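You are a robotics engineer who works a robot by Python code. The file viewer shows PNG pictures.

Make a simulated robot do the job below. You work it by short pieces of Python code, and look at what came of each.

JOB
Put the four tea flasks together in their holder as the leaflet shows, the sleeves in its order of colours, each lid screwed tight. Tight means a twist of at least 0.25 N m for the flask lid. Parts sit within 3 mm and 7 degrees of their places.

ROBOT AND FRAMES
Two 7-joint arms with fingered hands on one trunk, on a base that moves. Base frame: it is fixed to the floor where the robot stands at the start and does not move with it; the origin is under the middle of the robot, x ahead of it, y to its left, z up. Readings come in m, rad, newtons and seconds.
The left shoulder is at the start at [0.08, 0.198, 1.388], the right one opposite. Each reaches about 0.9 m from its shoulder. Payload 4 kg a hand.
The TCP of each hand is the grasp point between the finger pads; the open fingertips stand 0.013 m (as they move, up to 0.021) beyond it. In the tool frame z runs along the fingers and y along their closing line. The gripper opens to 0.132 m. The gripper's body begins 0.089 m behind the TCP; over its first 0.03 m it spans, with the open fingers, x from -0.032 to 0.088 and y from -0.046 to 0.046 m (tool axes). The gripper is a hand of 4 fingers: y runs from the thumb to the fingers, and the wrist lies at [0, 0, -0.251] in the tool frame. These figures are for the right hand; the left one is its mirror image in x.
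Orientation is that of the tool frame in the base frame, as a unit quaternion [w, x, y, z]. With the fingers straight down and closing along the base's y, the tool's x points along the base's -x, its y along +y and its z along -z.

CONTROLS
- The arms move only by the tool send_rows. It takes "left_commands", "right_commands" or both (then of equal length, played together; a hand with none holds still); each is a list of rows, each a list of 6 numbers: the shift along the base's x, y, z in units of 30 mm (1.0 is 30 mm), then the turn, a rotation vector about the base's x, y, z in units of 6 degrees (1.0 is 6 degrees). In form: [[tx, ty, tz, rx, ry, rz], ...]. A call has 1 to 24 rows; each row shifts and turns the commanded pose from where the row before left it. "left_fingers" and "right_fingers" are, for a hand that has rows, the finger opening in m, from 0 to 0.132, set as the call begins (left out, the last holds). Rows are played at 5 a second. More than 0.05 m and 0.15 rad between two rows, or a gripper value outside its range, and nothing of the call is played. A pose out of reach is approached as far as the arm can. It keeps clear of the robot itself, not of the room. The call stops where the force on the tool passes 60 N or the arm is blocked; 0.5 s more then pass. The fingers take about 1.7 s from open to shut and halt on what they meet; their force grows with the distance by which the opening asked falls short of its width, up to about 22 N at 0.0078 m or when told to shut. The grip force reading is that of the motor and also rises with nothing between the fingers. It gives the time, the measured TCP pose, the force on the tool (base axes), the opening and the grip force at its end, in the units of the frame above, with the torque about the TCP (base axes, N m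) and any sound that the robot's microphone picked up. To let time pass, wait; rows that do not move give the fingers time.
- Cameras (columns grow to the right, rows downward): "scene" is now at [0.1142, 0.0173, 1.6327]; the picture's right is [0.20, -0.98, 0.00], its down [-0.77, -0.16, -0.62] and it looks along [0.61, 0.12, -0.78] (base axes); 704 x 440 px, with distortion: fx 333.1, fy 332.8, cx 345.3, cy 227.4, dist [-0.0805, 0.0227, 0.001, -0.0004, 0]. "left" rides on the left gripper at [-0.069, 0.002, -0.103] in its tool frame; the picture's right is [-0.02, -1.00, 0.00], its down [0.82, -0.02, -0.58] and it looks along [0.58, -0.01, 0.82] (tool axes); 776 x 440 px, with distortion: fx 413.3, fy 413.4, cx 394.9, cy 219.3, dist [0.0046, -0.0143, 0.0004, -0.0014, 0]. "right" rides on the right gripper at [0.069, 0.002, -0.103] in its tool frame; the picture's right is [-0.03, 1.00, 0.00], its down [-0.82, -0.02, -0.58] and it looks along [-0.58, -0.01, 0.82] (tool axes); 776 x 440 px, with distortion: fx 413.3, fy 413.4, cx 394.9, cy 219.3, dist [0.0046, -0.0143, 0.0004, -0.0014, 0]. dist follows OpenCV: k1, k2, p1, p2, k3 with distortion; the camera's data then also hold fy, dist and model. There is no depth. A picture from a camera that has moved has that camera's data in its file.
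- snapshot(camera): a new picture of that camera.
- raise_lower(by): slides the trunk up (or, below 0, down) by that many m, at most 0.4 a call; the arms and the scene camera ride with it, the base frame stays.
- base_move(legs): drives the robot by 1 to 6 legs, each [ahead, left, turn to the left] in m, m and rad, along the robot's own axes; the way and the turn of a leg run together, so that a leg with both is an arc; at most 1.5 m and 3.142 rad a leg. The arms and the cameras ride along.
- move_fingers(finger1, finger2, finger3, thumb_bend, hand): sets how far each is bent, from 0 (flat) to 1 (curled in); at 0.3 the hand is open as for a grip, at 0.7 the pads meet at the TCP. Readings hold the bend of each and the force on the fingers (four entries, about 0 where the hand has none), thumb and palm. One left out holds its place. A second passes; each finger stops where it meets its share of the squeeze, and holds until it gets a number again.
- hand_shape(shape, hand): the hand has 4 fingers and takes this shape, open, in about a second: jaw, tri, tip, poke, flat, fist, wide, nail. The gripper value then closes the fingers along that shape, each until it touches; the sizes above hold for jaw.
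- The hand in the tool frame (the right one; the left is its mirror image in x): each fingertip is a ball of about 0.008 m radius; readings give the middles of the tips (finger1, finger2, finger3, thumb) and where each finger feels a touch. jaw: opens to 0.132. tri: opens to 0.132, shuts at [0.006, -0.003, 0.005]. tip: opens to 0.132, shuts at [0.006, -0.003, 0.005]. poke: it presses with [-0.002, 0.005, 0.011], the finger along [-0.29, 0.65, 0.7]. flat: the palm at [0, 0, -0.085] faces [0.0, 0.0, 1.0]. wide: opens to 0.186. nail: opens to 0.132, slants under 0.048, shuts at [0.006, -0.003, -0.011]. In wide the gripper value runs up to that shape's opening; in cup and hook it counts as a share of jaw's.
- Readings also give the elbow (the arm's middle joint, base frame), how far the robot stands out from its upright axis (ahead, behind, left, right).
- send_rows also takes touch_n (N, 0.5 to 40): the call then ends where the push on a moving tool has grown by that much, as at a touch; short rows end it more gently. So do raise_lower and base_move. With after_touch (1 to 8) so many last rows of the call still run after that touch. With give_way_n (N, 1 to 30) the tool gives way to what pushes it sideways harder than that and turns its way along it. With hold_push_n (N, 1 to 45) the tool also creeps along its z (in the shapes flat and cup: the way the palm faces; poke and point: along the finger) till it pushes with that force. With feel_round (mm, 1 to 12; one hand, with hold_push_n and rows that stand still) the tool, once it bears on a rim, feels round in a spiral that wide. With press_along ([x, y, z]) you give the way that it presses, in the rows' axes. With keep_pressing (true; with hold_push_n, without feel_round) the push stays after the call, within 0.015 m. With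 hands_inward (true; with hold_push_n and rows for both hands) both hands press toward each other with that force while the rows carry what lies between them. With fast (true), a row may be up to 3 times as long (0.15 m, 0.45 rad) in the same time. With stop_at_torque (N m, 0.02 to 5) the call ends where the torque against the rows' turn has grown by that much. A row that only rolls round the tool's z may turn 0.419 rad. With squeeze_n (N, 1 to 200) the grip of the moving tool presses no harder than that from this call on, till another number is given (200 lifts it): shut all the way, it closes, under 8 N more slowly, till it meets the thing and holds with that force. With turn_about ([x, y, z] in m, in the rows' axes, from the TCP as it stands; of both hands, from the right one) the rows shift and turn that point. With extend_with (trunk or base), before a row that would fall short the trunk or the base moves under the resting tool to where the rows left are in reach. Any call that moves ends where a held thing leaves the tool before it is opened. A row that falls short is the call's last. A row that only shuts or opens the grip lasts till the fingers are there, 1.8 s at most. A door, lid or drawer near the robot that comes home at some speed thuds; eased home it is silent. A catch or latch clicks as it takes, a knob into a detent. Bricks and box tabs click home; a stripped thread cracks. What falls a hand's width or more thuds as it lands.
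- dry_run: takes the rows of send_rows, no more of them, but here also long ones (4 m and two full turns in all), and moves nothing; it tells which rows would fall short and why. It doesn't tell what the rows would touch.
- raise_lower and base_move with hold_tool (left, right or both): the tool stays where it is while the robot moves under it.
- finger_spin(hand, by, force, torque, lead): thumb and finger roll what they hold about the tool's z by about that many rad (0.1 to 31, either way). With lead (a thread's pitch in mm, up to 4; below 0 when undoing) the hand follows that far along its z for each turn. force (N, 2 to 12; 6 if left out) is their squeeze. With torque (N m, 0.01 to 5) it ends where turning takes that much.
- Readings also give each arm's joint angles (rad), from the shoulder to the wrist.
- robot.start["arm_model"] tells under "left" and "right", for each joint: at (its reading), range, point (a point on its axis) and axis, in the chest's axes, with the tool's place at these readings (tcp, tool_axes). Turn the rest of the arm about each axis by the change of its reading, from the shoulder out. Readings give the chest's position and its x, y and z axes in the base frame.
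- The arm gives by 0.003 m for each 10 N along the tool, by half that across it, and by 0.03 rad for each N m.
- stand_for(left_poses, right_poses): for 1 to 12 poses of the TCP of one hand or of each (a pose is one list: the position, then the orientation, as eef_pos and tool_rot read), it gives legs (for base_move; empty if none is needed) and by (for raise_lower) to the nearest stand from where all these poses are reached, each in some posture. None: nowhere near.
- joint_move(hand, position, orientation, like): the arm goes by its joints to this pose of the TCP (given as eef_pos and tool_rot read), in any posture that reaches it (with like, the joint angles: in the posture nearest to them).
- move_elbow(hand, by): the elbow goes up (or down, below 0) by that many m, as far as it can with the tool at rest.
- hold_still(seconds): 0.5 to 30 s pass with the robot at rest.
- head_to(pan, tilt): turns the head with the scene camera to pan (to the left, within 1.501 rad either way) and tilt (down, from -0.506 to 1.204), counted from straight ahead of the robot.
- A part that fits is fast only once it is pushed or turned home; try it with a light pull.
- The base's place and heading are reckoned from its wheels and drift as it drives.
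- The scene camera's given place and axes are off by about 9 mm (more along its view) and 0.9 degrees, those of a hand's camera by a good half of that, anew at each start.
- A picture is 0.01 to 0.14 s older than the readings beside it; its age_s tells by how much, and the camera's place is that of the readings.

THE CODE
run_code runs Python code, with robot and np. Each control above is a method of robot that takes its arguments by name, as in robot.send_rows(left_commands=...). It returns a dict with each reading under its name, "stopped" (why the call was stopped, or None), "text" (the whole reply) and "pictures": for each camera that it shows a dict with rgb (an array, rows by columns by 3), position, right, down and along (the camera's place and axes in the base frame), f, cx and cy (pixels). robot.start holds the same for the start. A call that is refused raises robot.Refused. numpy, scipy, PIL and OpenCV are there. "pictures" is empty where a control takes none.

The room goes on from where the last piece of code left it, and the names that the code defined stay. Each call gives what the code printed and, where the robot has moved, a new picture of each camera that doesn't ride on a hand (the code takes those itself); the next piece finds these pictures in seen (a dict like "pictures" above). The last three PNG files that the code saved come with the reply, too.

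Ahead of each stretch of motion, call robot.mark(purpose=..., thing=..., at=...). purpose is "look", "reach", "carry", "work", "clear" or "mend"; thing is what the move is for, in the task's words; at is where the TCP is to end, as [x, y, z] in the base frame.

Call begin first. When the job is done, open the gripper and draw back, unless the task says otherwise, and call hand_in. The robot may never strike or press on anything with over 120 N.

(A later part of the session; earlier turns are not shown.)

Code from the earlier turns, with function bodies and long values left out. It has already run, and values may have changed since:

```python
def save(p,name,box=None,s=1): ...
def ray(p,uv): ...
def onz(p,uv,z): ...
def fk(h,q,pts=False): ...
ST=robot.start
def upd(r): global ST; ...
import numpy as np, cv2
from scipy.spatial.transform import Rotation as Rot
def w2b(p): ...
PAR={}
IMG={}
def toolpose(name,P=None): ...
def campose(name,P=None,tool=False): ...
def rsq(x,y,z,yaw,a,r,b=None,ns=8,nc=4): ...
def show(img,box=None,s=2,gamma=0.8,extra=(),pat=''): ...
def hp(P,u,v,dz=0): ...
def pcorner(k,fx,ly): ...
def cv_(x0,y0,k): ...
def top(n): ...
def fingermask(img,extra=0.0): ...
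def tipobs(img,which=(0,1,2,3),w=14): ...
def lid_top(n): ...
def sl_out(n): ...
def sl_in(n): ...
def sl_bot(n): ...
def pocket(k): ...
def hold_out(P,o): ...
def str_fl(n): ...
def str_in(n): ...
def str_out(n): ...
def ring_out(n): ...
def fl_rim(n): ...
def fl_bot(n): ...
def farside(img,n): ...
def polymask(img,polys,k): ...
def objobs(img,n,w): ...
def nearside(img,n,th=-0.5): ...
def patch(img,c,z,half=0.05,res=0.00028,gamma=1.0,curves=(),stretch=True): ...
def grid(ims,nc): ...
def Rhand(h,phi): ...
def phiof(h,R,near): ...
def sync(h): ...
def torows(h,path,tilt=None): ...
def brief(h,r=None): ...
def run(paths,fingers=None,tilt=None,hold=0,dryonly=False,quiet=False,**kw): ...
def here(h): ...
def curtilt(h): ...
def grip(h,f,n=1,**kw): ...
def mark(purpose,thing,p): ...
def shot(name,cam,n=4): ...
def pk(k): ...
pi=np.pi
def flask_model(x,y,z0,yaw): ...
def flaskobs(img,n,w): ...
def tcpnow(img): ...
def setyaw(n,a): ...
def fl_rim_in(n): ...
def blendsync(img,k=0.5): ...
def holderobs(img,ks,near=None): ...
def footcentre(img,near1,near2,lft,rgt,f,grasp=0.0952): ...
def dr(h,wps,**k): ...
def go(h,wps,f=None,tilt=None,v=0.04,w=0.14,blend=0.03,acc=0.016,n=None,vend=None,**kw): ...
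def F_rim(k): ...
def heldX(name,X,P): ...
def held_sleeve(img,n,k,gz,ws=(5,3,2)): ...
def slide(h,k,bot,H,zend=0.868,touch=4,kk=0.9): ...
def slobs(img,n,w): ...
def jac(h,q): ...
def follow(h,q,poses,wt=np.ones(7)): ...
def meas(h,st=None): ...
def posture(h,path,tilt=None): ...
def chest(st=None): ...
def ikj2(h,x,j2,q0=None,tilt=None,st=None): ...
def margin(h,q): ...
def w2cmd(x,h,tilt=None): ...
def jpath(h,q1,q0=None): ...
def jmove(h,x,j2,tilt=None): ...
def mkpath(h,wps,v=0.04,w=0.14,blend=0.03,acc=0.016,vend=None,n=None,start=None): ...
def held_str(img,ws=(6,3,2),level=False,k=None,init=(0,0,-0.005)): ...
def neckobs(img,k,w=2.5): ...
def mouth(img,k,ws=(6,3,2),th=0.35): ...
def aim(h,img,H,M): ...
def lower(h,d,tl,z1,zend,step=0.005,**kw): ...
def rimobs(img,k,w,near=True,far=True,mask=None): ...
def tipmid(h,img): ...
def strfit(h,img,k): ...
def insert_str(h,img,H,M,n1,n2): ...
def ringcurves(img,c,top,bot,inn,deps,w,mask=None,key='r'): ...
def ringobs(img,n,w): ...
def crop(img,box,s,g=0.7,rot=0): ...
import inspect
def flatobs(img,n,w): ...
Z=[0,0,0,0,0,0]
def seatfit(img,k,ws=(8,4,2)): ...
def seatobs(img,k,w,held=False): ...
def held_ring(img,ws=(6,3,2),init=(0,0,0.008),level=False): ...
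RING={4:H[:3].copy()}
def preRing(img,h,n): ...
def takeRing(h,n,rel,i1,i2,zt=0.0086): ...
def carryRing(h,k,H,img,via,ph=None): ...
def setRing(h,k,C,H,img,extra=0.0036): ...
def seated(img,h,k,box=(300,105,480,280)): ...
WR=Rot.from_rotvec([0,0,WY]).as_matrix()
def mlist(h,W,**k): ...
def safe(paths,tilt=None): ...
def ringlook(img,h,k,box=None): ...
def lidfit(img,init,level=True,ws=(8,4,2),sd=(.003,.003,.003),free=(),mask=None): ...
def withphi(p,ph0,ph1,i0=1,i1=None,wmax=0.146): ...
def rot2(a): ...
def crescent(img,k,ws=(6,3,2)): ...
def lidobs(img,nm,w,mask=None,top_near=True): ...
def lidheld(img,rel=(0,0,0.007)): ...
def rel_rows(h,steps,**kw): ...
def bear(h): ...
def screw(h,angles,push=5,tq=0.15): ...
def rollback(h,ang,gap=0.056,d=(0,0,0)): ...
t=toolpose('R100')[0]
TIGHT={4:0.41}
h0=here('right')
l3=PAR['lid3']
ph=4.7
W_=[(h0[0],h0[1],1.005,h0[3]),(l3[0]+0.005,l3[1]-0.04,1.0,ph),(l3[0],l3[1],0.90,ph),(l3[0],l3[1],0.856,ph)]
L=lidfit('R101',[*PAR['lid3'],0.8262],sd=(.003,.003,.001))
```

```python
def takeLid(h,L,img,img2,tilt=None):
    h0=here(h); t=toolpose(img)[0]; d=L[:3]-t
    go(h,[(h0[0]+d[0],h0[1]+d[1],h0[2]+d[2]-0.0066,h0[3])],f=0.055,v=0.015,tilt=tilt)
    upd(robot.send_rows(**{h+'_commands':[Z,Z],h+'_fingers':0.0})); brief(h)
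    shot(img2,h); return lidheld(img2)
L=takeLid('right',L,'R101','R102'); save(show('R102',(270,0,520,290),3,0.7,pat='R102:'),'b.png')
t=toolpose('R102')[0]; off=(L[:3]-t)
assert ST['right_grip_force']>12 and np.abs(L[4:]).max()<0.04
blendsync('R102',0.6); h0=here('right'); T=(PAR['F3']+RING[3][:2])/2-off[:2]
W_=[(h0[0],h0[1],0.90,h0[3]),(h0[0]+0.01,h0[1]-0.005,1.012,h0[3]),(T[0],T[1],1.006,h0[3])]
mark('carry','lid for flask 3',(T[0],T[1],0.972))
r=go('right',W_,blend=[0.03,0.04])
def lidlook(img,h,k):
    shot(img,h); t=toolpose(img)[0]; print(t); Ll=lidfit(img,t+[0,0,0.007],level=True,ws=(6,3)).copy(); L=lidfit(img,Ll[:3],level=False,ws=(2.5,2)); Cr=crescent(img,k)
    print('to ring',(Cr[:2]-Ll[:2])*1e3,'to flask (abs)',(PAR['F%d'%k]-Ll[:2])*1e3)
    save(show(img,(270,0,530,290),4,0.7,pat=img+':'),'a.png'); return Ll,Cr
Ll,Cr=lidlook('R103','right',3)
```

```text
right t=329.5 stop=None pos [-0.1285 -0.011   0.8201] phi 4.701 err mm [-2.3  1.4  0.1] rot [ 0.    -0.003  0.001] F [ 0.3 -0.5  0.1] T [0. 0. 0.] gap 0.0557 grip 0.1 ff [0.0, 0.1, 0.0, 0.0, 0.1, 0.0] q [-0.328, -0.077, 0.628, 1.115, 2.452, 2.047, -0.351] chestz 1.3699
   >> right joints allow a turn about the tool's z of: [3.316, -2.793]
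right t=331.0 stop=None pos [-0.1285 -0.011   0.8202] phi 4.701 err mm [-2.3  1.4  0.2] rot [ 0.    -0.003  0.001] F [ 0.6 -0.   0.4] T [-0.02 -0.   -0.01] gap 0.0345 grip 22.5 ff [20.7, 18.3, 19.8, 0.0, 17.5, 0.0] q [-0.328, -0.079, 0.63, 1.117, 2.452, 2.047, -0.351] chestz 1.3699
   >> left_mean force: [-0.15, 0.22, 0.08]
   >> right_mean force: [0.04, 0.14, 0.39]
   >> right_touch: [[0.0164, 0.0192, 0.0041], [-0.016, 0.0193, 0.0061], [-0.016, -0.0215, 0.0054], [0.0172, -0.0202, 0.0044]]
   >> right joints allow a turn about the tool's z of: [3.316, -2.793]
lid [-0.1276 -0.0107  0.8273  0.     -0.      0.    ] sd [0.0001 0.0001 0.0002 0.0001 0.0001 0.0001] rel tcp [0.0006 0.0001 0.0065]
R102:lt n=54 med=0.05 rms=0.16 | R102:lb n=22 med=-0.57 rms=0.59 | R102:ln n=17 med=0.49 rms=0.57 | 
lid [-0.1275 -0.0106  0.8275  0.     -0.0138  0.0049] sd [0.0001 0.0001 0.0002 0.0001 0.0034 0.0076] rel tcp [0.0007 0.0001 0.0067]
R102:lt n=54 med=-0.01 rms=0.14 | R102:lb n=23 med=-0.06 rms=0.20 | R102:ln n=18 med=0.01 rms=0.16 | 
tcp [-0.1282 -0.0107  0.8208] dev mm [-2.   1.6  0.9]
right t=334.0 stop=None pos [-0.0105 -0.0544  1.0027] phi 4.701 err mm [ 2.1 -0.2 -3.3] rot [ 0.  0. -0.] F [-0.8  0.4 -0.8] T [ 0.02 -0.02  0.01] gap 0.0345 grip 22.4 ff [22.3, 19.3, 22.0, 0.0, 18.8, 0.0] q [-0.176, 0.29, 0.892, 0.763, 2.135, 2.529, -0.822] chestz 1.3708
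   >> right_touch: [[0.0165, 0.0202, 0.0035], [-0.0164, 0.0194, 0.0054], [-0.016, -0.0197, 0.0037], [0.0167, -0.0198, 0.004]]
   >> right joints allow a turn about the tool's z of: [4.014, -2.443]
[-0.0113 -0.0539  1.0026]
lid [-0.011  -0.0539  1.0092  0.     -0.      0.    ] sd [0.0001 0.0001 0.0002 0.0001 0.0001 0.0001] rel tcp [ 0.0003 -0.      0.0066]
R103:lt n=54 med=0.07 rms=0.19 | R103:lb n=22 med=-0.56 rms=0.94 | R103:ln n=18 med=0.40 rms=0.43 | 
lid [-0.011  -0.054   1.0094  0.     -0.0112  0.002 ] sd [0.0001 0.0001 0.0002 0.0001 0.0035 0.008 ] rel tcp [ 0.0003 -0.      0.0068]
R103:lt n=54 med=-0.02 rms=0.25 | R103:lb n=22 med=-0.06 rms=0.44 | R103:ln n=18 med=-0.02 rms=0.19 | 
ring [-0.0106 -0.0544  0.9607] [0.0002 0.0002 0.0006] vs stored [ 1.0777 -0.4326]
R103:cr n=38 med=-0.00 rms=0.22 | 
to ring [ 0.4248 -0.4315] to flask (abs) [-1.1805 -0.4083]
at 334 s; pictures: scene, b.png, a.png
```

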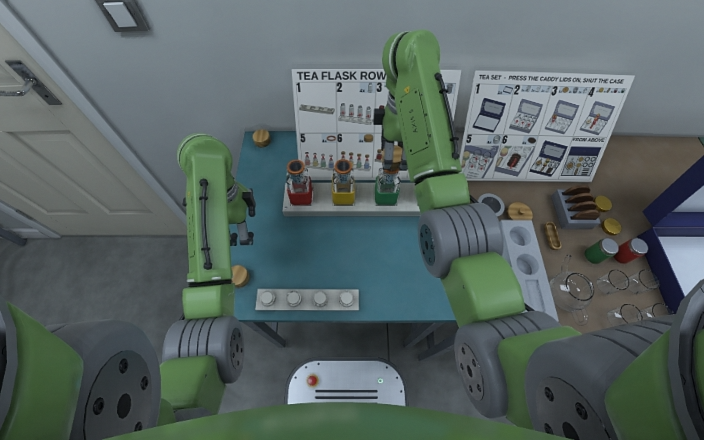

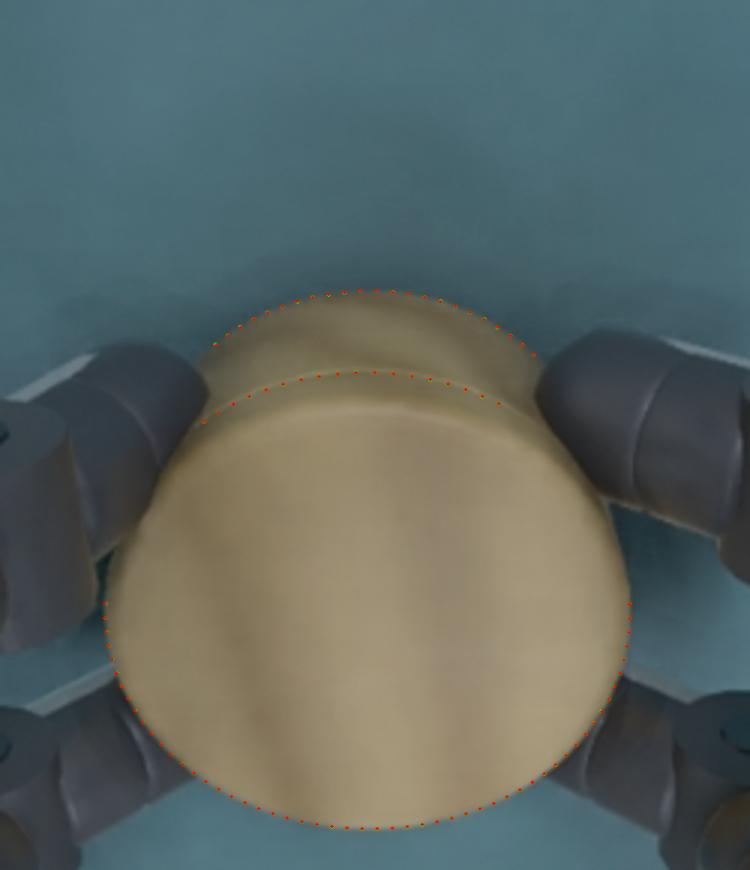

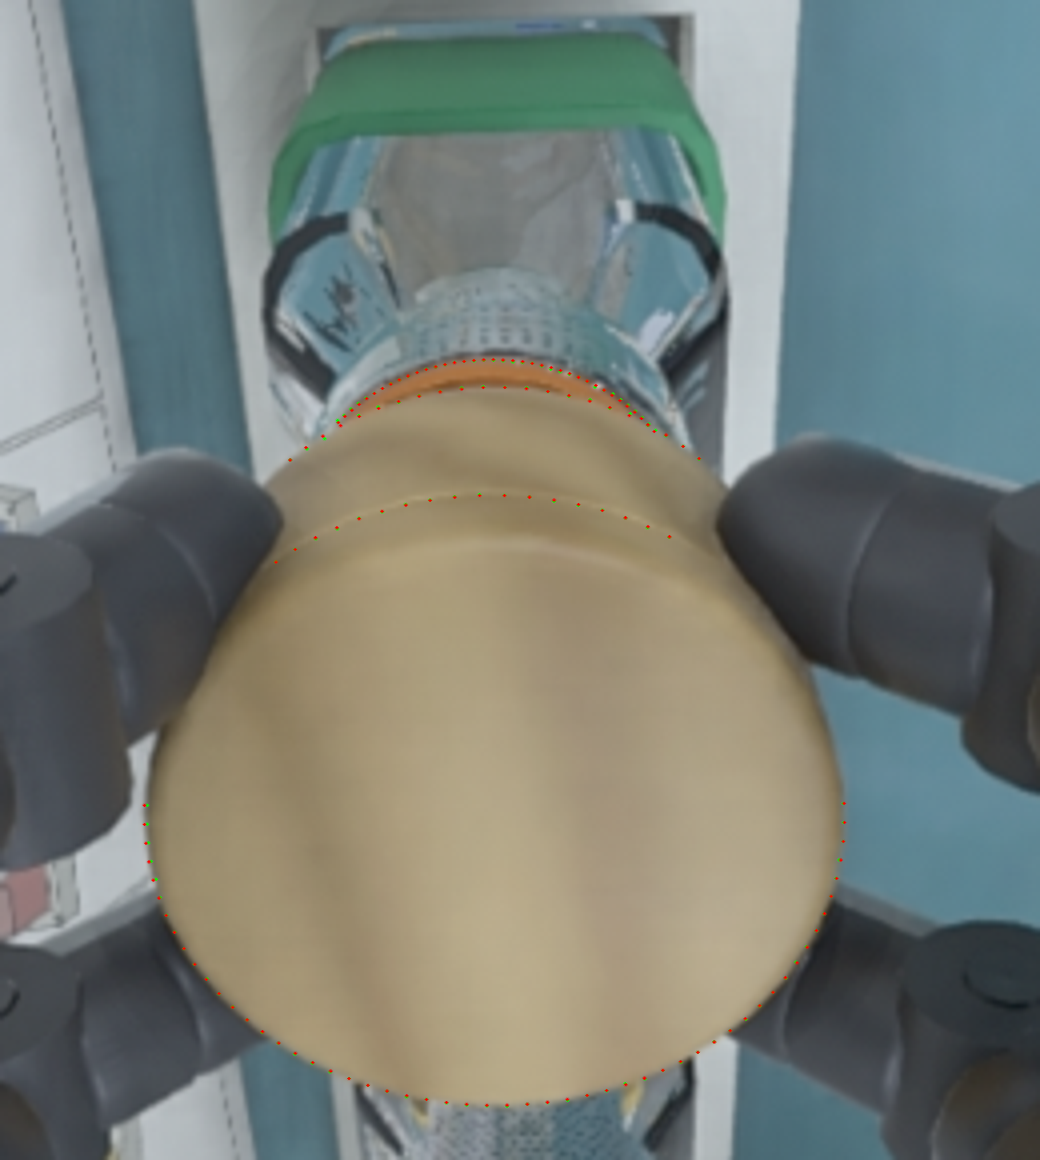

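```python
def setLid(h,Ll,d,img):
    h0=here(h); dz=lambda ztop:h0[2]+ztop-Ll[2]
    r=lower(h,np.array(d),curtilt(h),dz(0.9965),dz(0.9765),step=0.004,touch_n=5)
    shot(img,h); t=toolpose(img)[0]; L=lidheld(img); save(show(img,(270,0,530,290),3,0.7,pat=img+':'),'a.png'); return L
L=setLid('right',Ll,(-0.0002,-0.0004),'R104')
```

```text
right t=336.5 stop=None pos [-0.0126 -0.0536  0.9721] phi 4.701 err mm [ 0.2  1.  -1.2] rot [ 0.002 -0.001 -0.   ] F [-0.2  0.4  3.1] T [0.07 0.08 0.  ] gap 0.0344 grip 22.0 ff [22.9, 20.2, 23.1, 0.0, 19.1, 0.0] q [-0.176, 0.291, 0.789, 0.815, 2.215, 2.424, -0.744] chestz 1.3694
   >> right_touch: [[0.0156, 0.0196, 0.0038], [-0.0159, 0.019, 0.0071], [-0.016, -0.0198, 0.0038], [0.0168, -0.0191, 0.0041]]
   >> right joints allow a turn about the tool's z of: [4.014, -2.443]
lid [-0.012  -0.0535  0.9798  0.     -0.      0.    ] sd [0.0001 0.0001 0.0002 0.0001 0.0001 0.0001] rel tcp [ 0.0003 -0.0002  0.0068]
R104:lt n=53 med=0.04 rms=0.31 | R104:lb n=22 med=-0.25 rms=0.37 | R104:ln n=18 med=0.16 rms=0.23 | 
lid [-0.0119 -0.0535  0.9799  0.     -0.0038  0.0013] sd [0.0001 0.0001 0.0002 0.0001 0.0035 0.008 ] rel tcp [ 0.0003 -0.0002  0.0069]
R104:lt n=52 med=0.01 rms=0.32 | R104:lb n=22 med=-0.09 rms=0.30 | R104:ln n=18 med=0.07 rms=0.18 |
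at 337 s; pictures: scene, a.png
```

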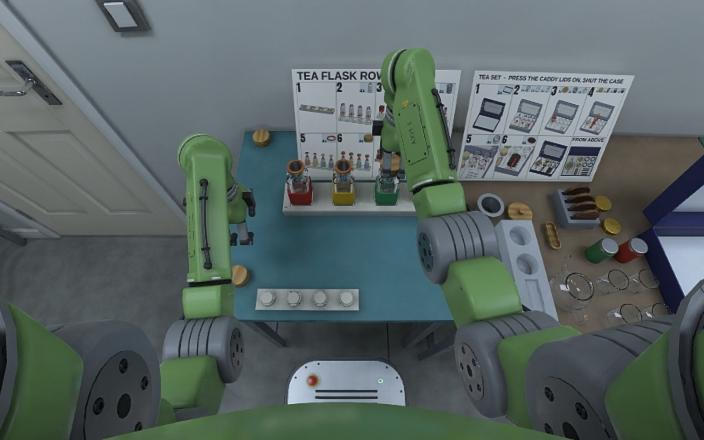

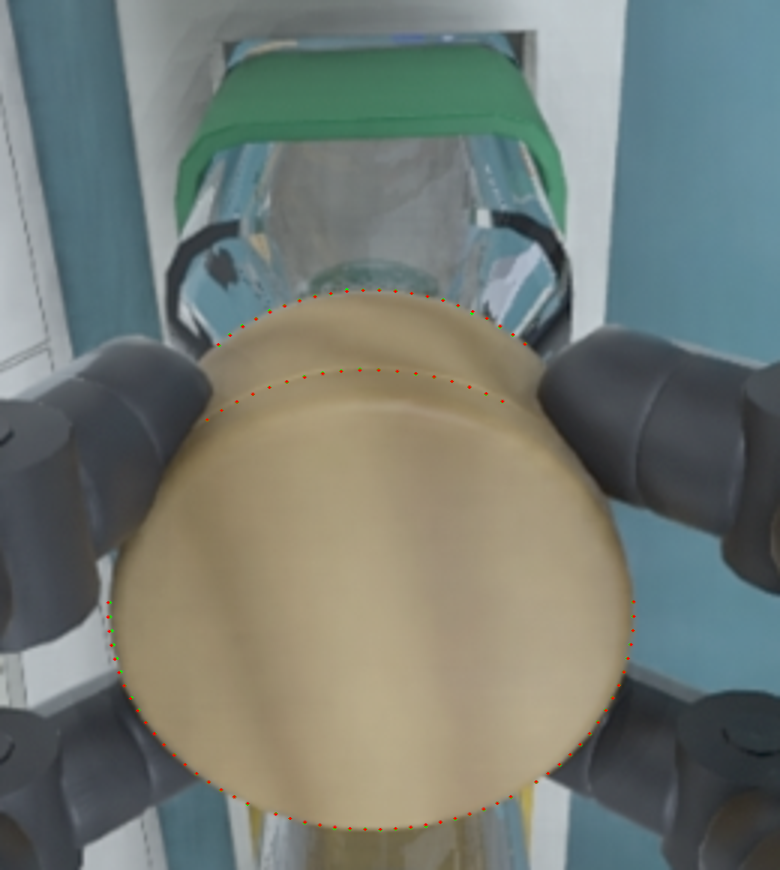

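```python
def ramp(total,v=0.36):
    n=int(np.ceil(total/v+1.0)); w=np.ones(n); w[0]=w[-1]=0.5; return list(w/w.sum()*total)
def room(h):
    a=ST["%s joints allow a turn about the tool's z of"%h]; return a[0],-a[1]
def lidz(h,img,rel=0.008):
    shot(img,h); t=toolpose(img)[0]; L=lidfit(img,t+[0,0,rel],level=True,ws=(10,5,2.5)); print('LID TOP %.4f'%L[2]); return L,t
mark('work','lid for flask 3',(*here('right')[:2],0.962))
r=screw('right',ramp(3.75),push=4,tq=0.15)
L,t=lidz('right','R105'); print(room('right'))
assert not r['stopped']
r=rollback('right',5.9,d=(0,0,L[2]-t[2]-0.007+0.001))
L,t=lidz('right','R106'); save(show('R106',(270,0,530,290),3,0.7,pat='R106:'),'a.png')
```

```text
right t=339.4 stop=None pos [-0.0116 -0.0552  0.9703] phi 0.946 err mm [0. 0. 0.] rot [0. 0. 0.] F [-2.2 -2.2  2.7] T [-0.14  0.04  0.01] gap 0.0343 grip 21.6 ff [23.1, 20.2, 24.3, 0.0, 18.7, 0.0] q [-0.175, 0.557, 0.15, 1.314, 1.976, 2.719, 2.772] chestz 1.3694
   >> right_touch: [[0.0161, 0.0197, 0.0037], [-0.0167, 0.0191, 0.0058], [-0.0169, -0.0195, 0.0044], [0.0172, -0.0188, 0.004]]
   >> right joints allow a turn about the tool's z of: [0.175, -6.283]
turned 3.76 rad, sank 1.8 mm
lid [-0.0113 -0.0536  0.9777  0.     -0.      0.    ] sd [0.0001 0.0001 0.0002 0.0001 0.0001 0.0001] rel tcp [0.     0.0003 0.0072]
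R105:lt n=54 med=-0.04 rms=0.27 | R105:lb n=22 med=0.08 rms=0.74 | R105:ln n=16 med=-0.17 rms=0.23 | 
LID TOP 0.9777
(0.175, 6.283)
right t=344.5 stop=None pos [-0.0123 -0.0544  0.9693] phi 6.852 err mm [0. 0. 0.] rot [0. 0. 0.] F [ 0.4 -0.1  0.6] T [-0.01  0.03  0.03] gap 0.0564 grip 0.0 ff [0.0, 0.0, 0.0, 0.1, 0.0, 0.0] q [-0.173, 0.232, 1.049, 0.506, 2.342, 2.243, -2.77] chestz 1.3707
   >> right joints allow a turn about the tool's z of: [6.109, -0.349]
lid [-0.0128 -0.0551  0.9769  0.     -0.      0.    ] sd [0.0001 0.0001 0.0002 0.0001 0.0001 0.0001] rel tcp [-0.0006 -0.0008  0.0067]
R106:lt n=54 med=-0.03 rms=0.26 | R106:lb n=22 med=-0.05 rms=0.57 | R106:ln n=14 med=-0.03 rms=0.77 | 
LID TOP 0.9769
at 344 s; pictures: scene, a.png
```

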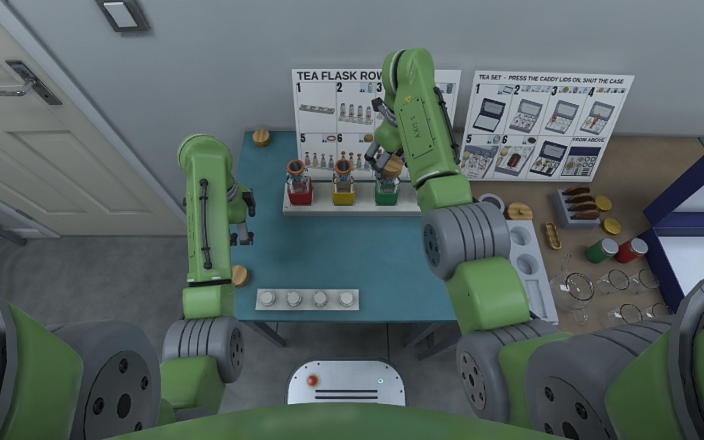

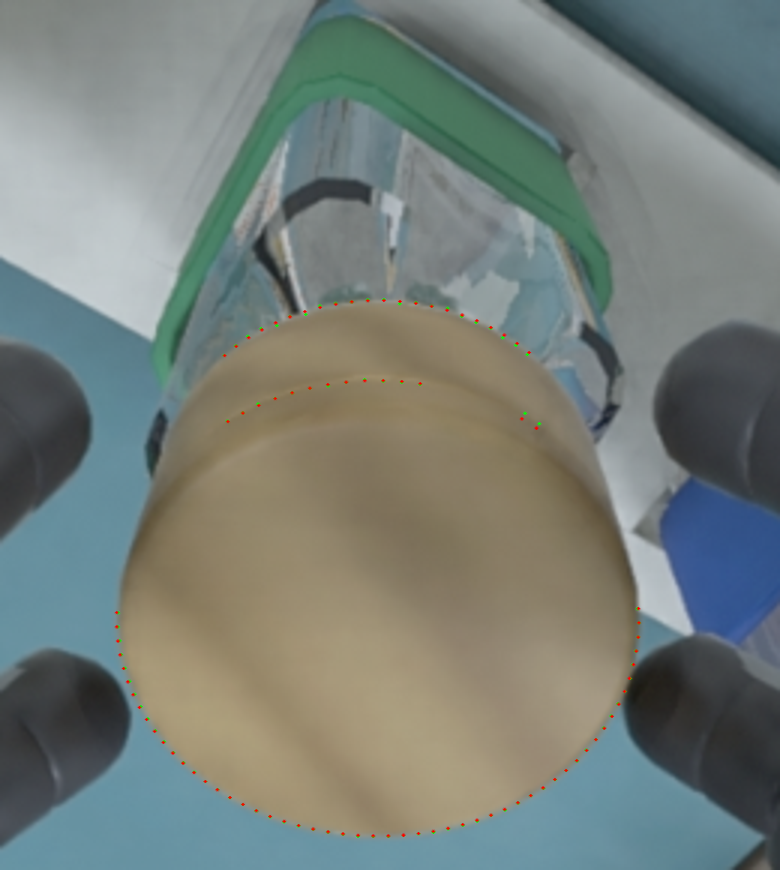

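```python
def stroke(h,ang,img,last_back=None,push=4):
    upd(robot.send_rows(**{h+'_commands':[Z],h+'_fingers':0.0}))
    r=screw(h,ramp(ang),push=push,tq=0.15)
    L,t=lidz(h,img+'a',0.009); print(room(h))
    if r['stopped']: return r,L,t
    rollback(h,last_back or ang,d=(0,0,L[2]-t[2]-0.007+0.001))
    L,t=lidz(h,img+'b'); save(show(img+'b',(270,0,530,290),3,0.7,pat=img+'b:'),'a.png'); return r,L,t
r,L,t=stroke('right',5.9,'R107')
if not r['stopped'] and L[2]>0.9735 and np.abs(L[:2]-t[:2]).max()<0.0025:
    r,L,t=stroke('right',5.9,'R108',last_back=5.6)
```

```text
right t=350.4 stop=None pos [-0.0103 -0.0528  0.9662] phi 0.946 err mm [0. 0. 0.] rot [0. 0. 0.] F [-0.9 -1.6  2.5] T [-0.02  0.07  0.  ] gap 0.0353 grip 22.2 ff [20.7, 22.1, 22.5, 0.0, 20.9, 0.1] q [-0.176, 0.571, 0.124, 1.316, 1.988, 2.702, 2.791] chestz 1.3707
   >> right_touch: [[0.015, 0.0191, 0.0036], [-0.015, 0.0211, 0.0032], [-0.0148, -0.0214, 0.004], [0.0163, -0.0192, 0.0041]]
   >> right joints allow a turn about the tool's z of: [0.175, -6.109]
turned 5.91 rad, sank 3.9 mm
lid [-0.0114 -0.0529  0.9754  0.     -0.      0.    ] sd [0.0001 0.0001 0.0002 0.0001 0.0001 0.0001] rel tcp [-0.001  -0.0005  0.008 ]
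R107a:lt n=54 med=-0.06 rms=0.26 | R107a:lb n=22 med=0.37 rms=0.64 | R107a:ln n=14 med=-0.23 rms=0.28 | 
LID TOP 0.9754
(0.175, 6.109)
right t=355.1 stop=None pos [-0.0106 -0.0541  0.9683] phi 6.856 err mm [0. 0. 0.] rot [0. 0. 0.] F [0.2 0.8 0.2] T [-0.04  0.01 -0.02] gap 0.0562 grip 0.2 ff [0.1, 0.0, 0.0, 0.0, 0.0, 0.0] q [-0.175, 0.239, 1.014, 0.539, 2.337, 2.251, -2.779] chestz 1.3707
   >> right joints allow a turn about the tool's z of: [6.109, -0.349]
lid [-0.0117 -0.0542  0.9751  0.      0.      0.    ] sd [0.0001 0.0001 0.0002 0.0001 0.0001 0.0001] rel tcp [-0.0011 -0.0009  0.0066]
R107b:lt n=54 med=-0.01 rms=0.34 | R107b:lb n=22 med=0.01 rms=0.89 | R107b:ln n=15 med=-0.16 rms=0.49 | 
LID TOP 0.9751
right t=361.5 stop=None pos [-0.0107 -0.0534  0.9645] phi 0.944 err mm [0. 0. 0.] rot [0. 0. 0.] F [-1.6  1.7  2.8] T [0.06 0.06 0.04] gap 0.0329 grip 21.6 ff [18.5, 21.7, 24.2, 0.0, 22.7, 0.0] q [-0.173, 0.571, 0.108, 1.328, 2.011, 2.686, 2.805] chestz 1.3707
   >> right_touch: [[0.0148, 0.0178, 0.0046], [-0.0167, 0.0219, 0.0042], [-0.0163, -0.0216, 0.0041], [0.0163, -0.0176, 0.0042]]
   >> right joints allow a turn about the tool's z of: [0.175, -6.109]
turned 5.91 rad, sank 3.0 mm
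lid [-0.0109 -0.0527  0.9745  0.     -0.      0.    ] sd [0.0001 0.0001 0.0002 0.0001 0.0001 0.0001] rel tcp [0.0002 0.0001 0.0102]
R108a:lt n=51 med=0.09 rms=1.02 | R108a:lb n=11 med=0.48 rms=1.50 | R108a:ln n=9 med=-0.28 rms=0.68 | 
LID TOP 0.9745
(0.175, 6.109)
right t=366.4 stop=None pos [-0.0118 -0.0539  0.9681] phi 6.549 err mm [0. 0. 0.] rot [0. 0. 0.] F [-0.2  0.2  0.6] T [0.02 0.01 0.  ] gap 0.0559 grip 0.1 ff [0.1, 0.0, 0.1, 0.0, 0.1, 0.0] q [-0.173, 0.237, 0.977, 0.597, 2.318, 2.278, -2.492] chestz 1.3707
   >> right joints allow a turn about the tool's z of: [5.76, -0.524]
lid [-0.0122 -0.054   0.9729  0.     -0.      0.    ] sd [0.0001 0.0001 0.0002 0.0001 0.0001 0.0001] rel tcp [-0.0007 -0.0003  0.0044]
R108b:lt n=54 med=0.02 rms=0.27 | R108b:lb n=22 med=0.48 rms=0.76 | R108b:ln n=15 med=-0.38 rms=0.37 | 
LID TOP 0.9729
at 366 s; pictures: scene, a.png
```

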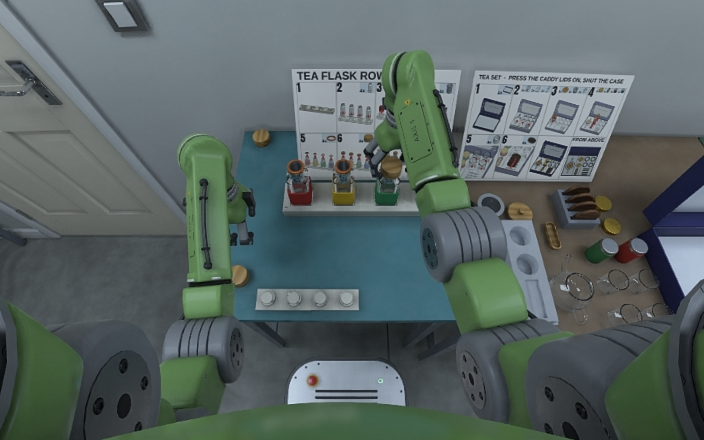

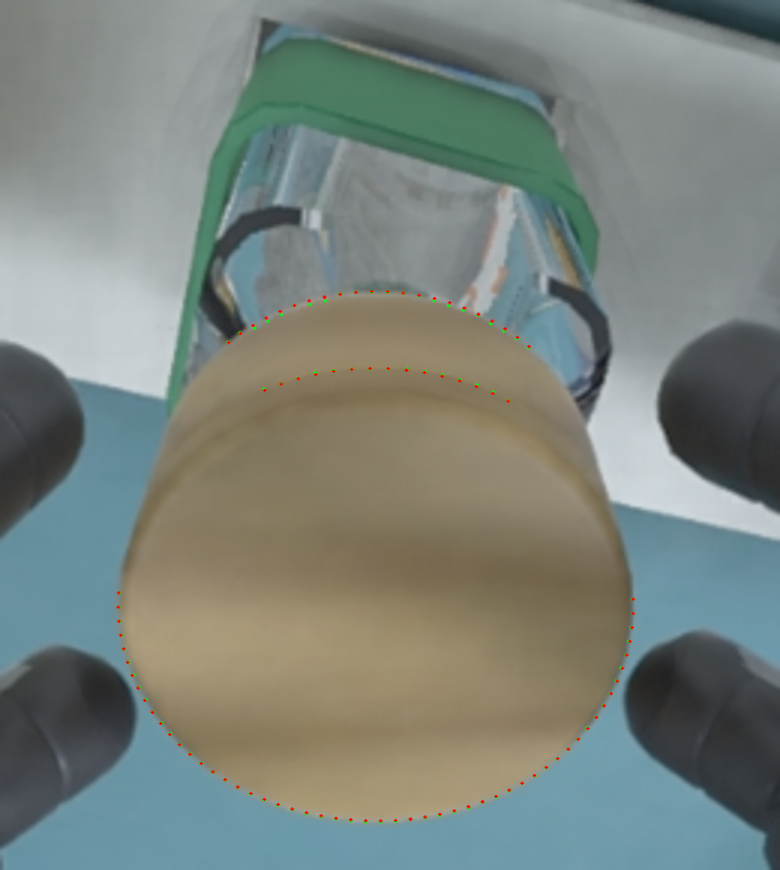

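```python
upd(robot.send_rows(right_commands=[Z],right_fingers=0.0))
ang=[0.12,0.25,0.3,0.3,0.3,0.3,0.28,0.25,0.22,0.19]+[0.16]*14
print(sum(ang))
r=screw('right',ang,push=4,tq=0.13)
L,t=lidz('right','R109',0.006); print(room('right'))
```

```text
4.75
right t=372.2 stop=stopped in row 18 (right hand): the torque grew by the amount asked; the commanded pose is now the measured one pos [-0.0124 -0.0546  0.965 ] phi 3.037 err mm [0. 0. 0.] rot [0. 0. 0.] F [-1.2 -0.3  0.7] T [ 0.02  0.   -0.1 ] gap 0.0337 grip 21.6 ff [21.0, 24.6, 19.9, 0.1, 24.1, 0.0] q [-0.175, 0.422, 0.433, 1.107, 2.098, 2.574, 0.805] chestz 1.3706
   >> right_touch: [[0.0145, 0.0197, 0.004], [-0.0145, 0.021, 0.0052], [-0.015, -0.0207, 0.0039], [0.0158, -0.0198, 0.0041]]
   >> right joints allow a turn about the tool's z of: [2.269, -4.189]
   >> stopped in row 18 (right hand): the torque grew by the amount asked; the commanded pose is now the measured one
turned 3.51 rad, sank 1.6 mm
lid [-0.0116 -0.0543  0.9699  0.     -0.      0.    ] sd [0.0001 0.0001 0.0002 0.0001 0.0001 0.0001] rel tcp [ 0.0004 -0.0001  0.0056]
R109:lt n=50 med=0.07 rms=0.25 | R109:lb n=22 med=-0.04 rms=0.80 | R109:ln n=17 med=-0.04 rms=0.15 | 
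LID TOP 0.9699
(2.269, 4.189)
at 372 s; pictures: scene
```

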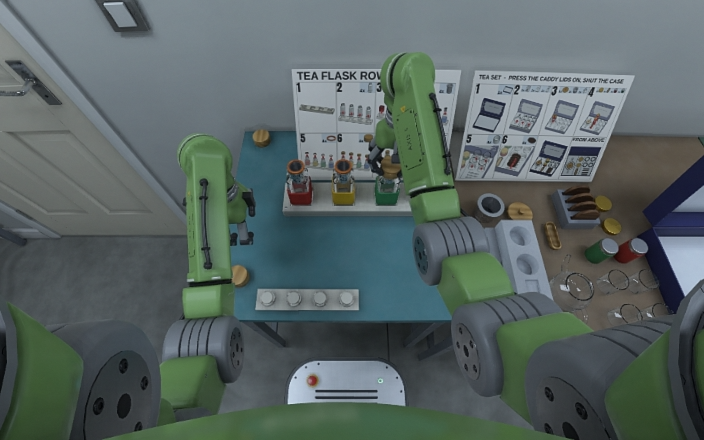

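```python
def tighten(h,first=0.15):
    r=screw(h,[first/6]*6,push=None,tq=0.7); tz=ST[h+'_wrist_torque'][2]; print('Tz',tz)
    for i in range(4):
        if tz>0.355 or r['stopped']: break
        a=min(0.07,max(0.02,(0.42-tz)/3.2)); r=screw(h,[a/2]*2,push=None,tq=0.5); tz=ST[h+'_wrist_torque'][2]; print('Tz',tz)
    return tz
TIGHT[3]=tighten('right',0.16)
L,t=lidz('right','R110',0.006); save(show('R110',(270,0,530,290),3,0.7,pat='R110:'),'a.png')
```

```text
right t=373.9 stop=None pos [-0.0126 -0.0547  0.9649] phi 2.899 err mm [0. 0. 0.] rot [0. 0. 0.] F [-2.1 -0.3  2.5] T [0.   0.04 0.57] gap 0.0337 grip 22.3 ff [28.4, 20.2, 28.4, 0.0, 22.1, 0.1] q [-0.175, 0.435, 0.407, 1.126, 2.091, 2.581, 0.939] chestz 1.3708
   >> right_touch: [[0.016, 0.0202, 0.0036], [-0.0149, 0.0204, 0.0052], [-0.015, -0.0208, 0.0043], [0.0153, -0.019, 0.0036]]
   >> right joints allow a turn about the tool's z of: [2.094, -4.189]
turned 0.14 rad, sank 0.1 mm
Tz 0.57
lid [-0.0114 -0.0544  0.9704  0.     -0.     -0.    ] sd [0.0001 0.0001 0.0002 0.0001 0.0001 0.0001] rel tcp [ 0.0005 -0.0002  0.0056]
R110:lt n=52 med=-0.01 rms=0.21 | R110:lb n=22 med=-0.01 rms=0.69 | R110:ln n=17 med=-0.01 rms=0.16 | 
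LID TOP 0.9704
at 374 s; pictures: scene, a.png
```

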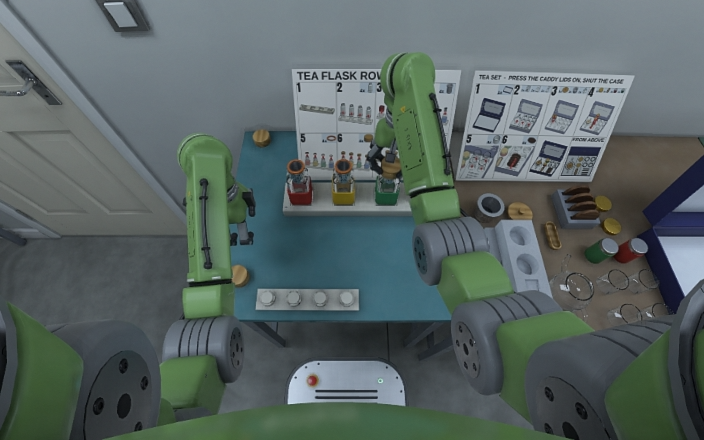

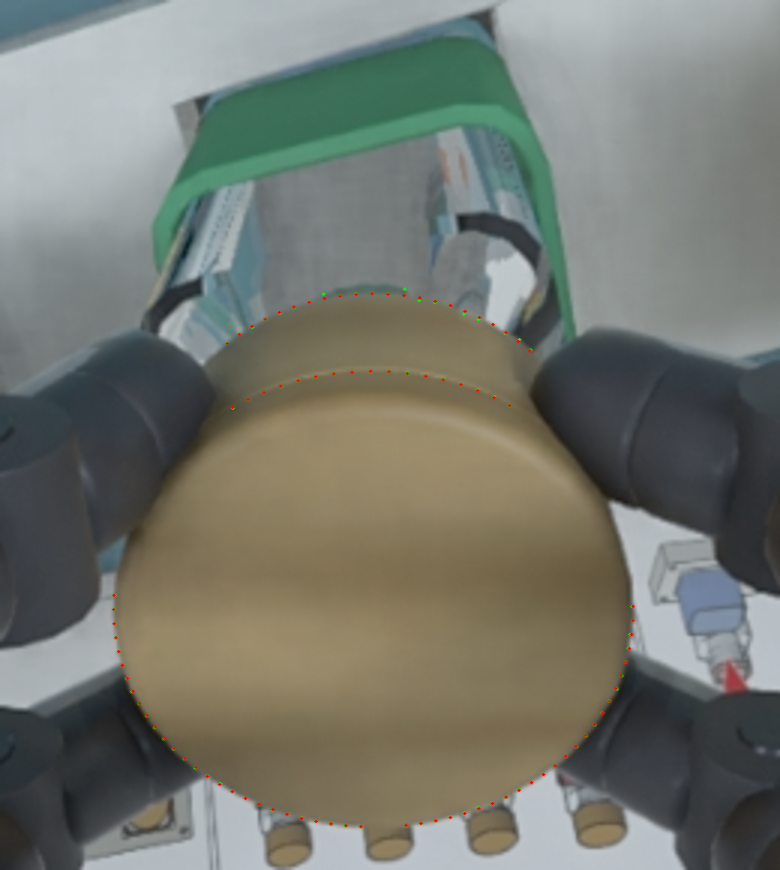

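```python
save(show('L78',None,1.5,0.7,pat='zzz'),'a.png'); save(show('R66',None,1.5,0.7,pat='zzz'),'b.png'); save(show('R108b',None,1.5,0.7,pat='zzz'),'c.png')
print(ST['stands out'],ST['robot x, y, heading'],chest()[0],ST['trunk travel left (down, up)'])
l1=PAR['lid1']
def pose(h,x,y,z,ph):
    q=Rot.from_matrix(WR@Rhand(h,ph)).as_quat(); return [*map(float,w2b([x,y,z])),float(q[3]),*map(float,q[:3])]
for ph in (-4.6,-pi,-2.0):
    o=robot.stand_for(left_poses=[pose('left',*l1,0.82,ph),pose('left',*l1,0.90,ph)]); print(ph,o.get('text') if isinstance(o,dict) else o)
```

```text
[0.651, 0.275, 0.333, 0.276] [0.2522, 0.2038, -0.158] [-0.5997  0.0546  1.3708] [-0.78, 0.06]
-4.6 legs: [[0.15, 0.0, 0.0], [0.0, 0.0, -0.524]]
by: -0.2
-3.141592653589793 legs: [[0.15, 0.0, 0.0], [0.0, 0.0, -0.524]]
by: -0.2
-2.0 legs: [[0.15, 0.0, 0.0], [0.0, 0.0, -0.524]]
by: -0.2
at 374 s; pictures: scene, a.png, b.png, c.png
```

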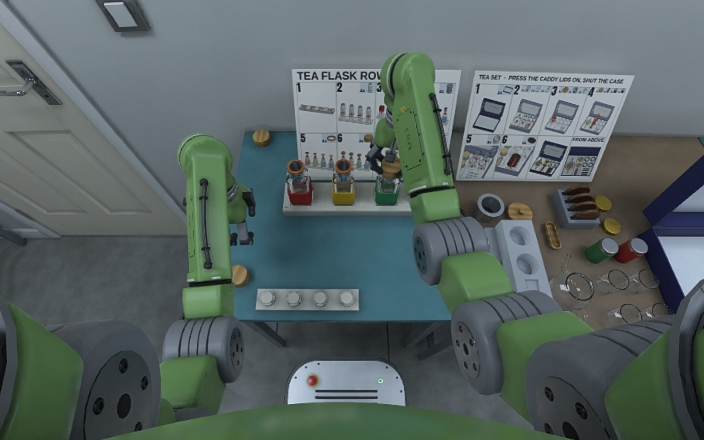

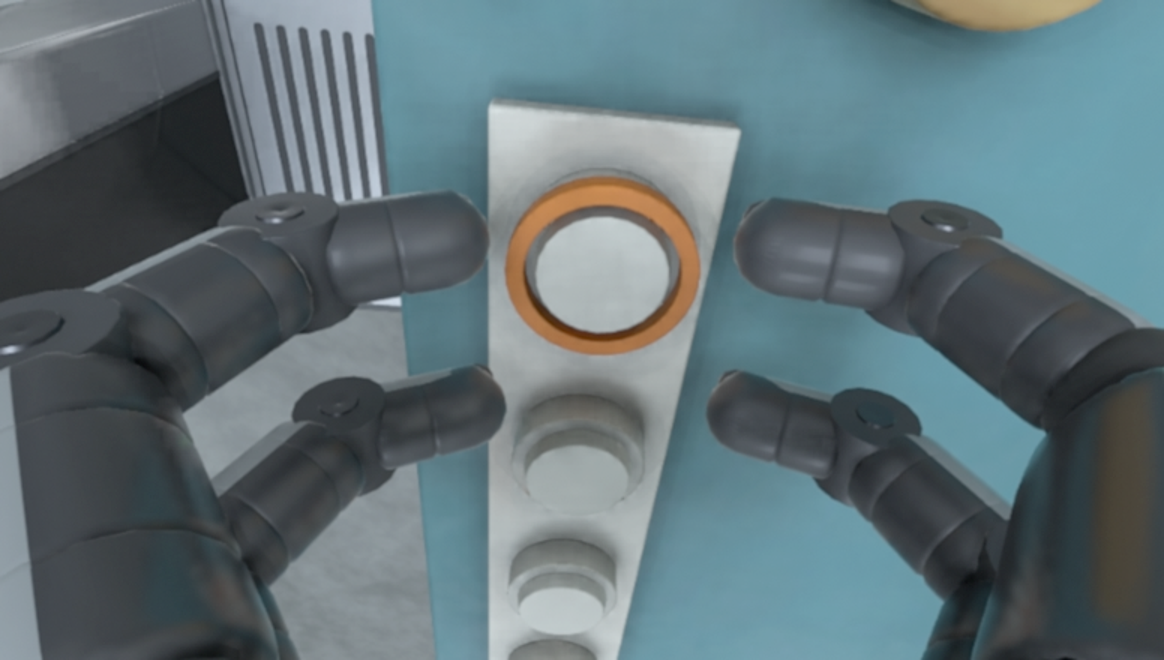

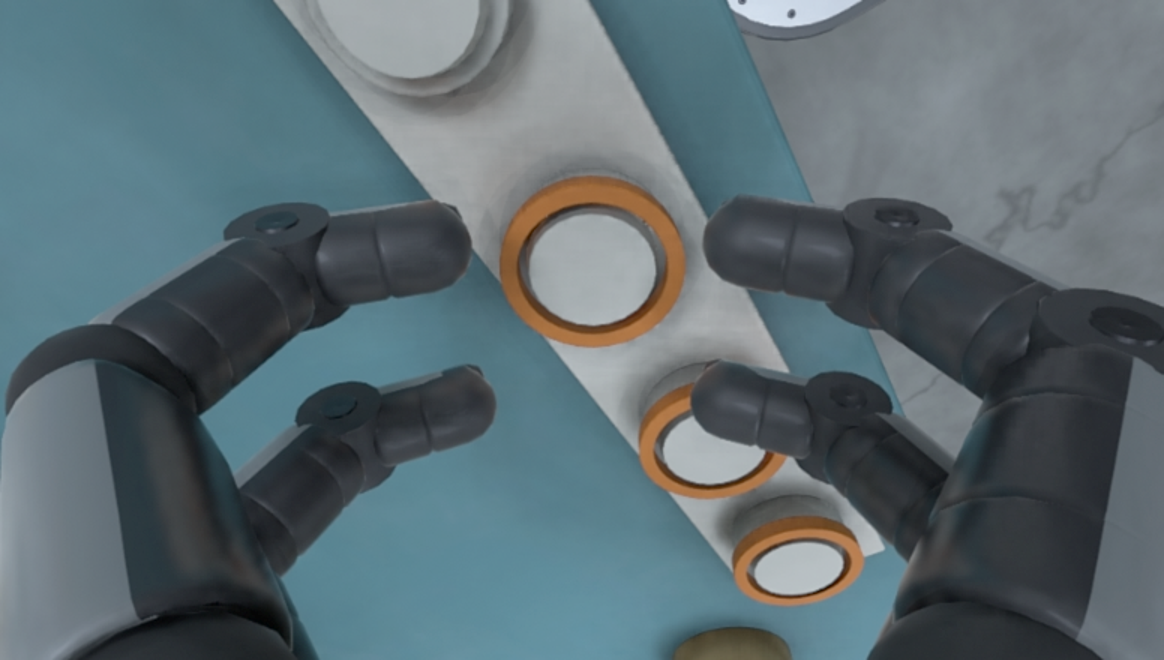

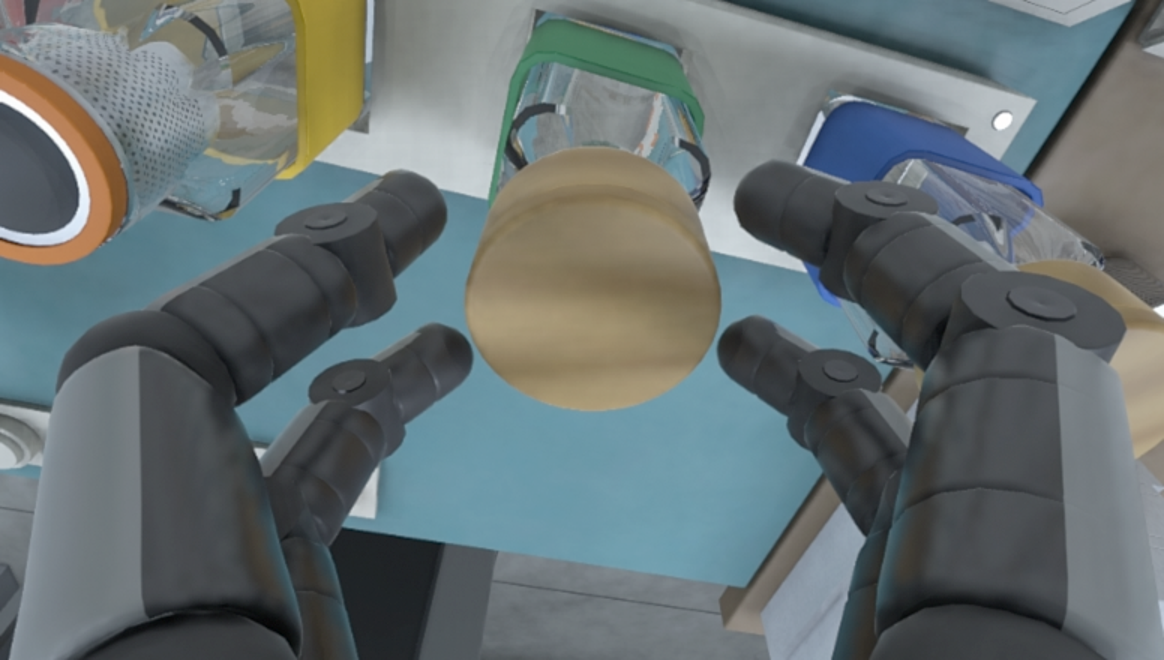

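```python
def hline(img,uvs,s=1.5):
    c=campose(img); o=np.array(c['position']); out=[]
    for uv in uvs:
        d=np.ravel(ray(c,(uv[0]/s,uv[1]/s))); out.append(d[:2]/np.linalg.norm(d[:2]))
    return o,out
for nm,(img,uvs) in {'R black/grey':('R108b',[(443,545),(420,658)]),'R grey outer':('R108b',[(497,552),(480,658)]),'L black/metal':('L78',[(218,72),(2,187)]),'L metal mid':('L78',[(200,5),(2,55)])}.items():
    o,ds=hline(img,uvs)
    for d in ds: print(nm,np.round(o,3),np.round(d,3),[ (x,round(o[1]+d[1]/d[0]*(x-o[0])-0.0546,3)) for x in (-0.5,-0.55,-0.6,-0.65,-0.7)])
print('table edge',onz(campose('L78'),(387/1.5,195/1.5),0.801),onz(campose('R108b'),(600/1.5,565/1.5),0.801))
print(robot.start['arm_model']['left'])
```

```text
R black/grey [ 0.055 -0.038  1.076] [-0.999  0.035] [(-0.5, np.float64(-0.073)), (-0.55, np.float64(-0.072)), (-0.6, np.float64(-0.07)), (-0.65, np.float64(-0.068)), (-0.7, np.float64(-0.066))]
R black/grey [ 0.055 -0.038  1.076] [-1.     0.029] [(-0.5, np.float64(-0.076)), (-0.55, np.float64(-0.075)), (-0.6, np.float64(-0.073)), (-0.65, np.float64(-0.072)), (-0.7, np.float64(-0.07))]
R grey outer [ 0.055 -0.038  1.076] [-0.998 -0.063] [(-0.5, np.float64(-0.128)), (-0.55, np.float64(-0.131)), (-0.6, np.float64(-0.134)), (-0.65, np.float64(-0.137)), (-0.7, np.float64(-0.14))]
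R grey outer [ 0.055 -0.038  1.076] [-0.998 -0.061] [(-0.5, np.float64(-0.127)), (-0.55, np.float64(-0.13)), (-0.6, np.float64(-0.133)), (-0.65, np.float64(-0.136)), (-0.7, np.float64(-0.139))]
L black/metal [-0.3    0.31   0.933] [-0.889 -0.457] [(-0.5, np.float64(0.152)), (-0.55, np.float64(0.127)), (-0.6, np.float64(0.101)), (-0.65, np.float64(0.075)), (-0.7, np.float64(0.05))]
L black/metal [-0.3    0.31   0.933] [-0.886 -0.464] [(-0.5, np.float64(0.151)), (-0.55, np.float64(0.124)), (-0.6, np.float64(0.098)), (-0.65, np.float64(0.072)), (-0.7, np.float64(0.046))]
L metal mid [-0.3    0.31   0.933] [-0.945 -0.326] [(-0.5, np.float64(0.186)), (-0.55, np.float64(0.169)), (-0.6, np.float64(0.152)), (-0.65, np.float64(0.135)), (-0.7, np.float64(0.117))]
L metal mid [-0.3    0.31   0.933] [-0.951 -0.311] [(-0.5, np.float64(0.19)), (-0.55, np.float64(0.174)), (-0.6, np.float64(0.157)), (-0.65, np.float64(0.141)), (-0.7, np.float64(0.125))]
table edge [-0.3413  0.2489  0.801 ] [-0.3409 -0.1398  0.801 ]
{'at': [0.30247, -0.53023, 1.48056, 1.03358, 1.07879, -2.61904, 2.34694], 'range': [[-1.8675, 1.8675], [-1.15192, 2.16421], [-0.45379, 1.65806], [0.03491, 2.56563], [-2.86234, 2.86234], [-2.86234, 2.86234], [-3.00197, 3.00197]], 'point': [[0.0781, 0.197, 0.1004], [0.0782, 0.197, 0.0003], [-0.0027, 0.1718, -0.1447], [0.1478, 0.2188, -0.2128], [0.247, 0.2497, -0.2065], [0.4283, 0.3063, -0.123], [0.4285, 0.3064, -0.193]], 'axis': [[-0.0013, -0.0004, 1.0], [0.2979, -0.9546, 0.0], [0.2979, -0.9546, 0.0], [0.2979, -0.9546, 0.0], [-0.8738, -0.2728, -0.4025], [-0.6085, -0.6184, 0.4974], [-0.0027, -0.0018, 1.0]], 'slides': [False, False, False, False, False, False, False], 'tcp': [0.429, 0.3068, -0.3743], 'tool_axes': [[-1.0, 0.0009, -0.0027], [0.0009, 1.0, 0.0018], [0.0027, 0.0018, -1.0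]]}
at 374 s; pictures: none, as the robot has not moved
```

```python
sc=[k for k,v in IMG.items() if v['cam']=='scene']; print([(k,IMG[k]['stand']) for k in sc])
save(show(sc[0],None,2,0.7,pat='zzz'),'a.png')
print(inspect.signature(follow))
def ikcheck(h,f,d,poses,q0=None):
    c,Rc=chest(); c=c+[f,0,-d]; q=np.array(ST[h+'_joint angles']) if q0 is None else q0
    p0,R0_=fk(h,q); ph0=here(h)[3]; start=np.r_[Rc@p0+c,ph0]
    P=np.vstack([np.linspace(a,b,15)[1:] for a,b in zip([start]+poses[:-1],poses)])
    Q=follow(h,q,[(Rc.T@(x[:3]-c),Rc.T@Rhand(h,x[3])) for x in P])
    for k in range(len(poses)):
        i=14*k+13; p,R=fk(h,Q[i]); print(' f',f,'d',d,np.round(P[i],3),'err mm %.1f'%(np.linalg.norm(Rc@p+c-P[i][:3])*1e3),'rot %.3f'%np.linalg.norm(Rot.from_matrix((Rc@R)@Rhand(h,P[i][3]).T).as_rotvec()),np.round(Q[i],2),'m %.3f'%margin(h,Q[i]))
for f,d in ((0.18,0),(0.2,0),(0.22,0),(0.15,0.1)):
    ikcheck('left',f,d,[np.array([*l1,0.87,-pi]),np.array([*l1,0.8195,-pi])])
ikcheck('left',0.21,0,[np.array([*PAR['F1'],1.0,-pi]),np.array([*PAR['F1'],0.965,-pi]),np.array([*PAR['F1'],0.965,-5.6]),np.array([*PAR['F1'],0.965,0.2])])
```

```text
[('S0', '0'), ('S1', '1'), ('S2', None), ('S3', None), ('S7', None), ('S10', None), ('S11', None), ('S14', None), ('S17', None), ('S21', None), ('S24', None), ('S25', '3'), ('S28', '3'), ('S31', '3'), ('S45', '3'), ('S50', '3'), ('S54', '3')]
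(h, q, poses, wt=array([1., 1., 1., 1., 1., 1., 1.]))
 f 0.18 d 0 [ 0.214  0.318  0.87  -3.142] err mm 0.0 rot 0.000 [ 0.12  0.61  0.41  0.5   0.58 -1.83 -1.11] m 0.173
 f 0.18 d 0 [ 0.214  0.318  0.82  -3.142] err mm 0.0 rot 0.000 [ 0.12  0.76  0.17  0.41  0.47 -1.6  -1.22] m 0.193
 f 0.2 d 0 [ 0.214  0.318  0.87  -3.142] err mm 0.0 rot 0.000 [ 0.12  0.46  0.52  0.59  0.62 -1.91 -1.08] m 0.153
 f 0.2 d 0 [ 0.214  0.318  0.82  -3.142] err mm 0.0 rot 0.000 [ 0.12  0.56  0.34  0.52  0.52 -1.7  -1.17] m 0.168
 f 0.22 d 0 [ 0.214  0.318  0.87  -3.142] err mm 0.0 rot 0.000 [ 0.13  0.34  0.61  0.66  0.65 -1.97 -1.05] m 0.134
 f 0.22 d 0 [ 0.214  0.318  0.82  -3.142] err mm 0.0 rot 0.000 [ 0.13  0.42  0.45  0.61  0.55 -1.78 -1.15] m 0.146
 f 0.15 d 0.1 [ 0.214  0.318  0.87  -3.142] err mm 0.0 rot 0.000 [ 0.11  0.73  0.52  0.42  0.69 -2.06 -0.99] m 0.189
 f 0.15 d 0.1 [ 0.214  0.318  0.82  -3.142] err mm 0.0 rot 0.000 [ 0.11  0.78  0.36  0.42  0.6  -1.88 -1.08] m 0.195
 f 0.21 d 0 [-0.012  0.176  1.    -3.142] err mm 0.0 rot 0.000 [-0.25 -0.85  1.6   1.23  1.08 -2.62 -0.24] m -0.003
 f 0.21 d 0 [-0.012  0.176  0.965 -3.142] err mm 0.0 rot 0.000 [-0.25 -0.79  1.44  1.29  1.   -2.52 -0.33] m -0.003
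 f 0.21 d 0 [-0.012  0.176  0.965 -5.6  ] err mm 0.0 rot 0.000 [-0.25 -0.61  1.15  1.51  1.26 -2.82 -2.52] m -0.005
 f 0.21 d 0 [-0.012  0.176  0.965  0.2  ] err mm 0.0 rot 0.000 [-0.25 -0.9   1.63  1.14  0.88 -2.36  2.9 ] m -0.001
at 374 s; pictures: a.png
```

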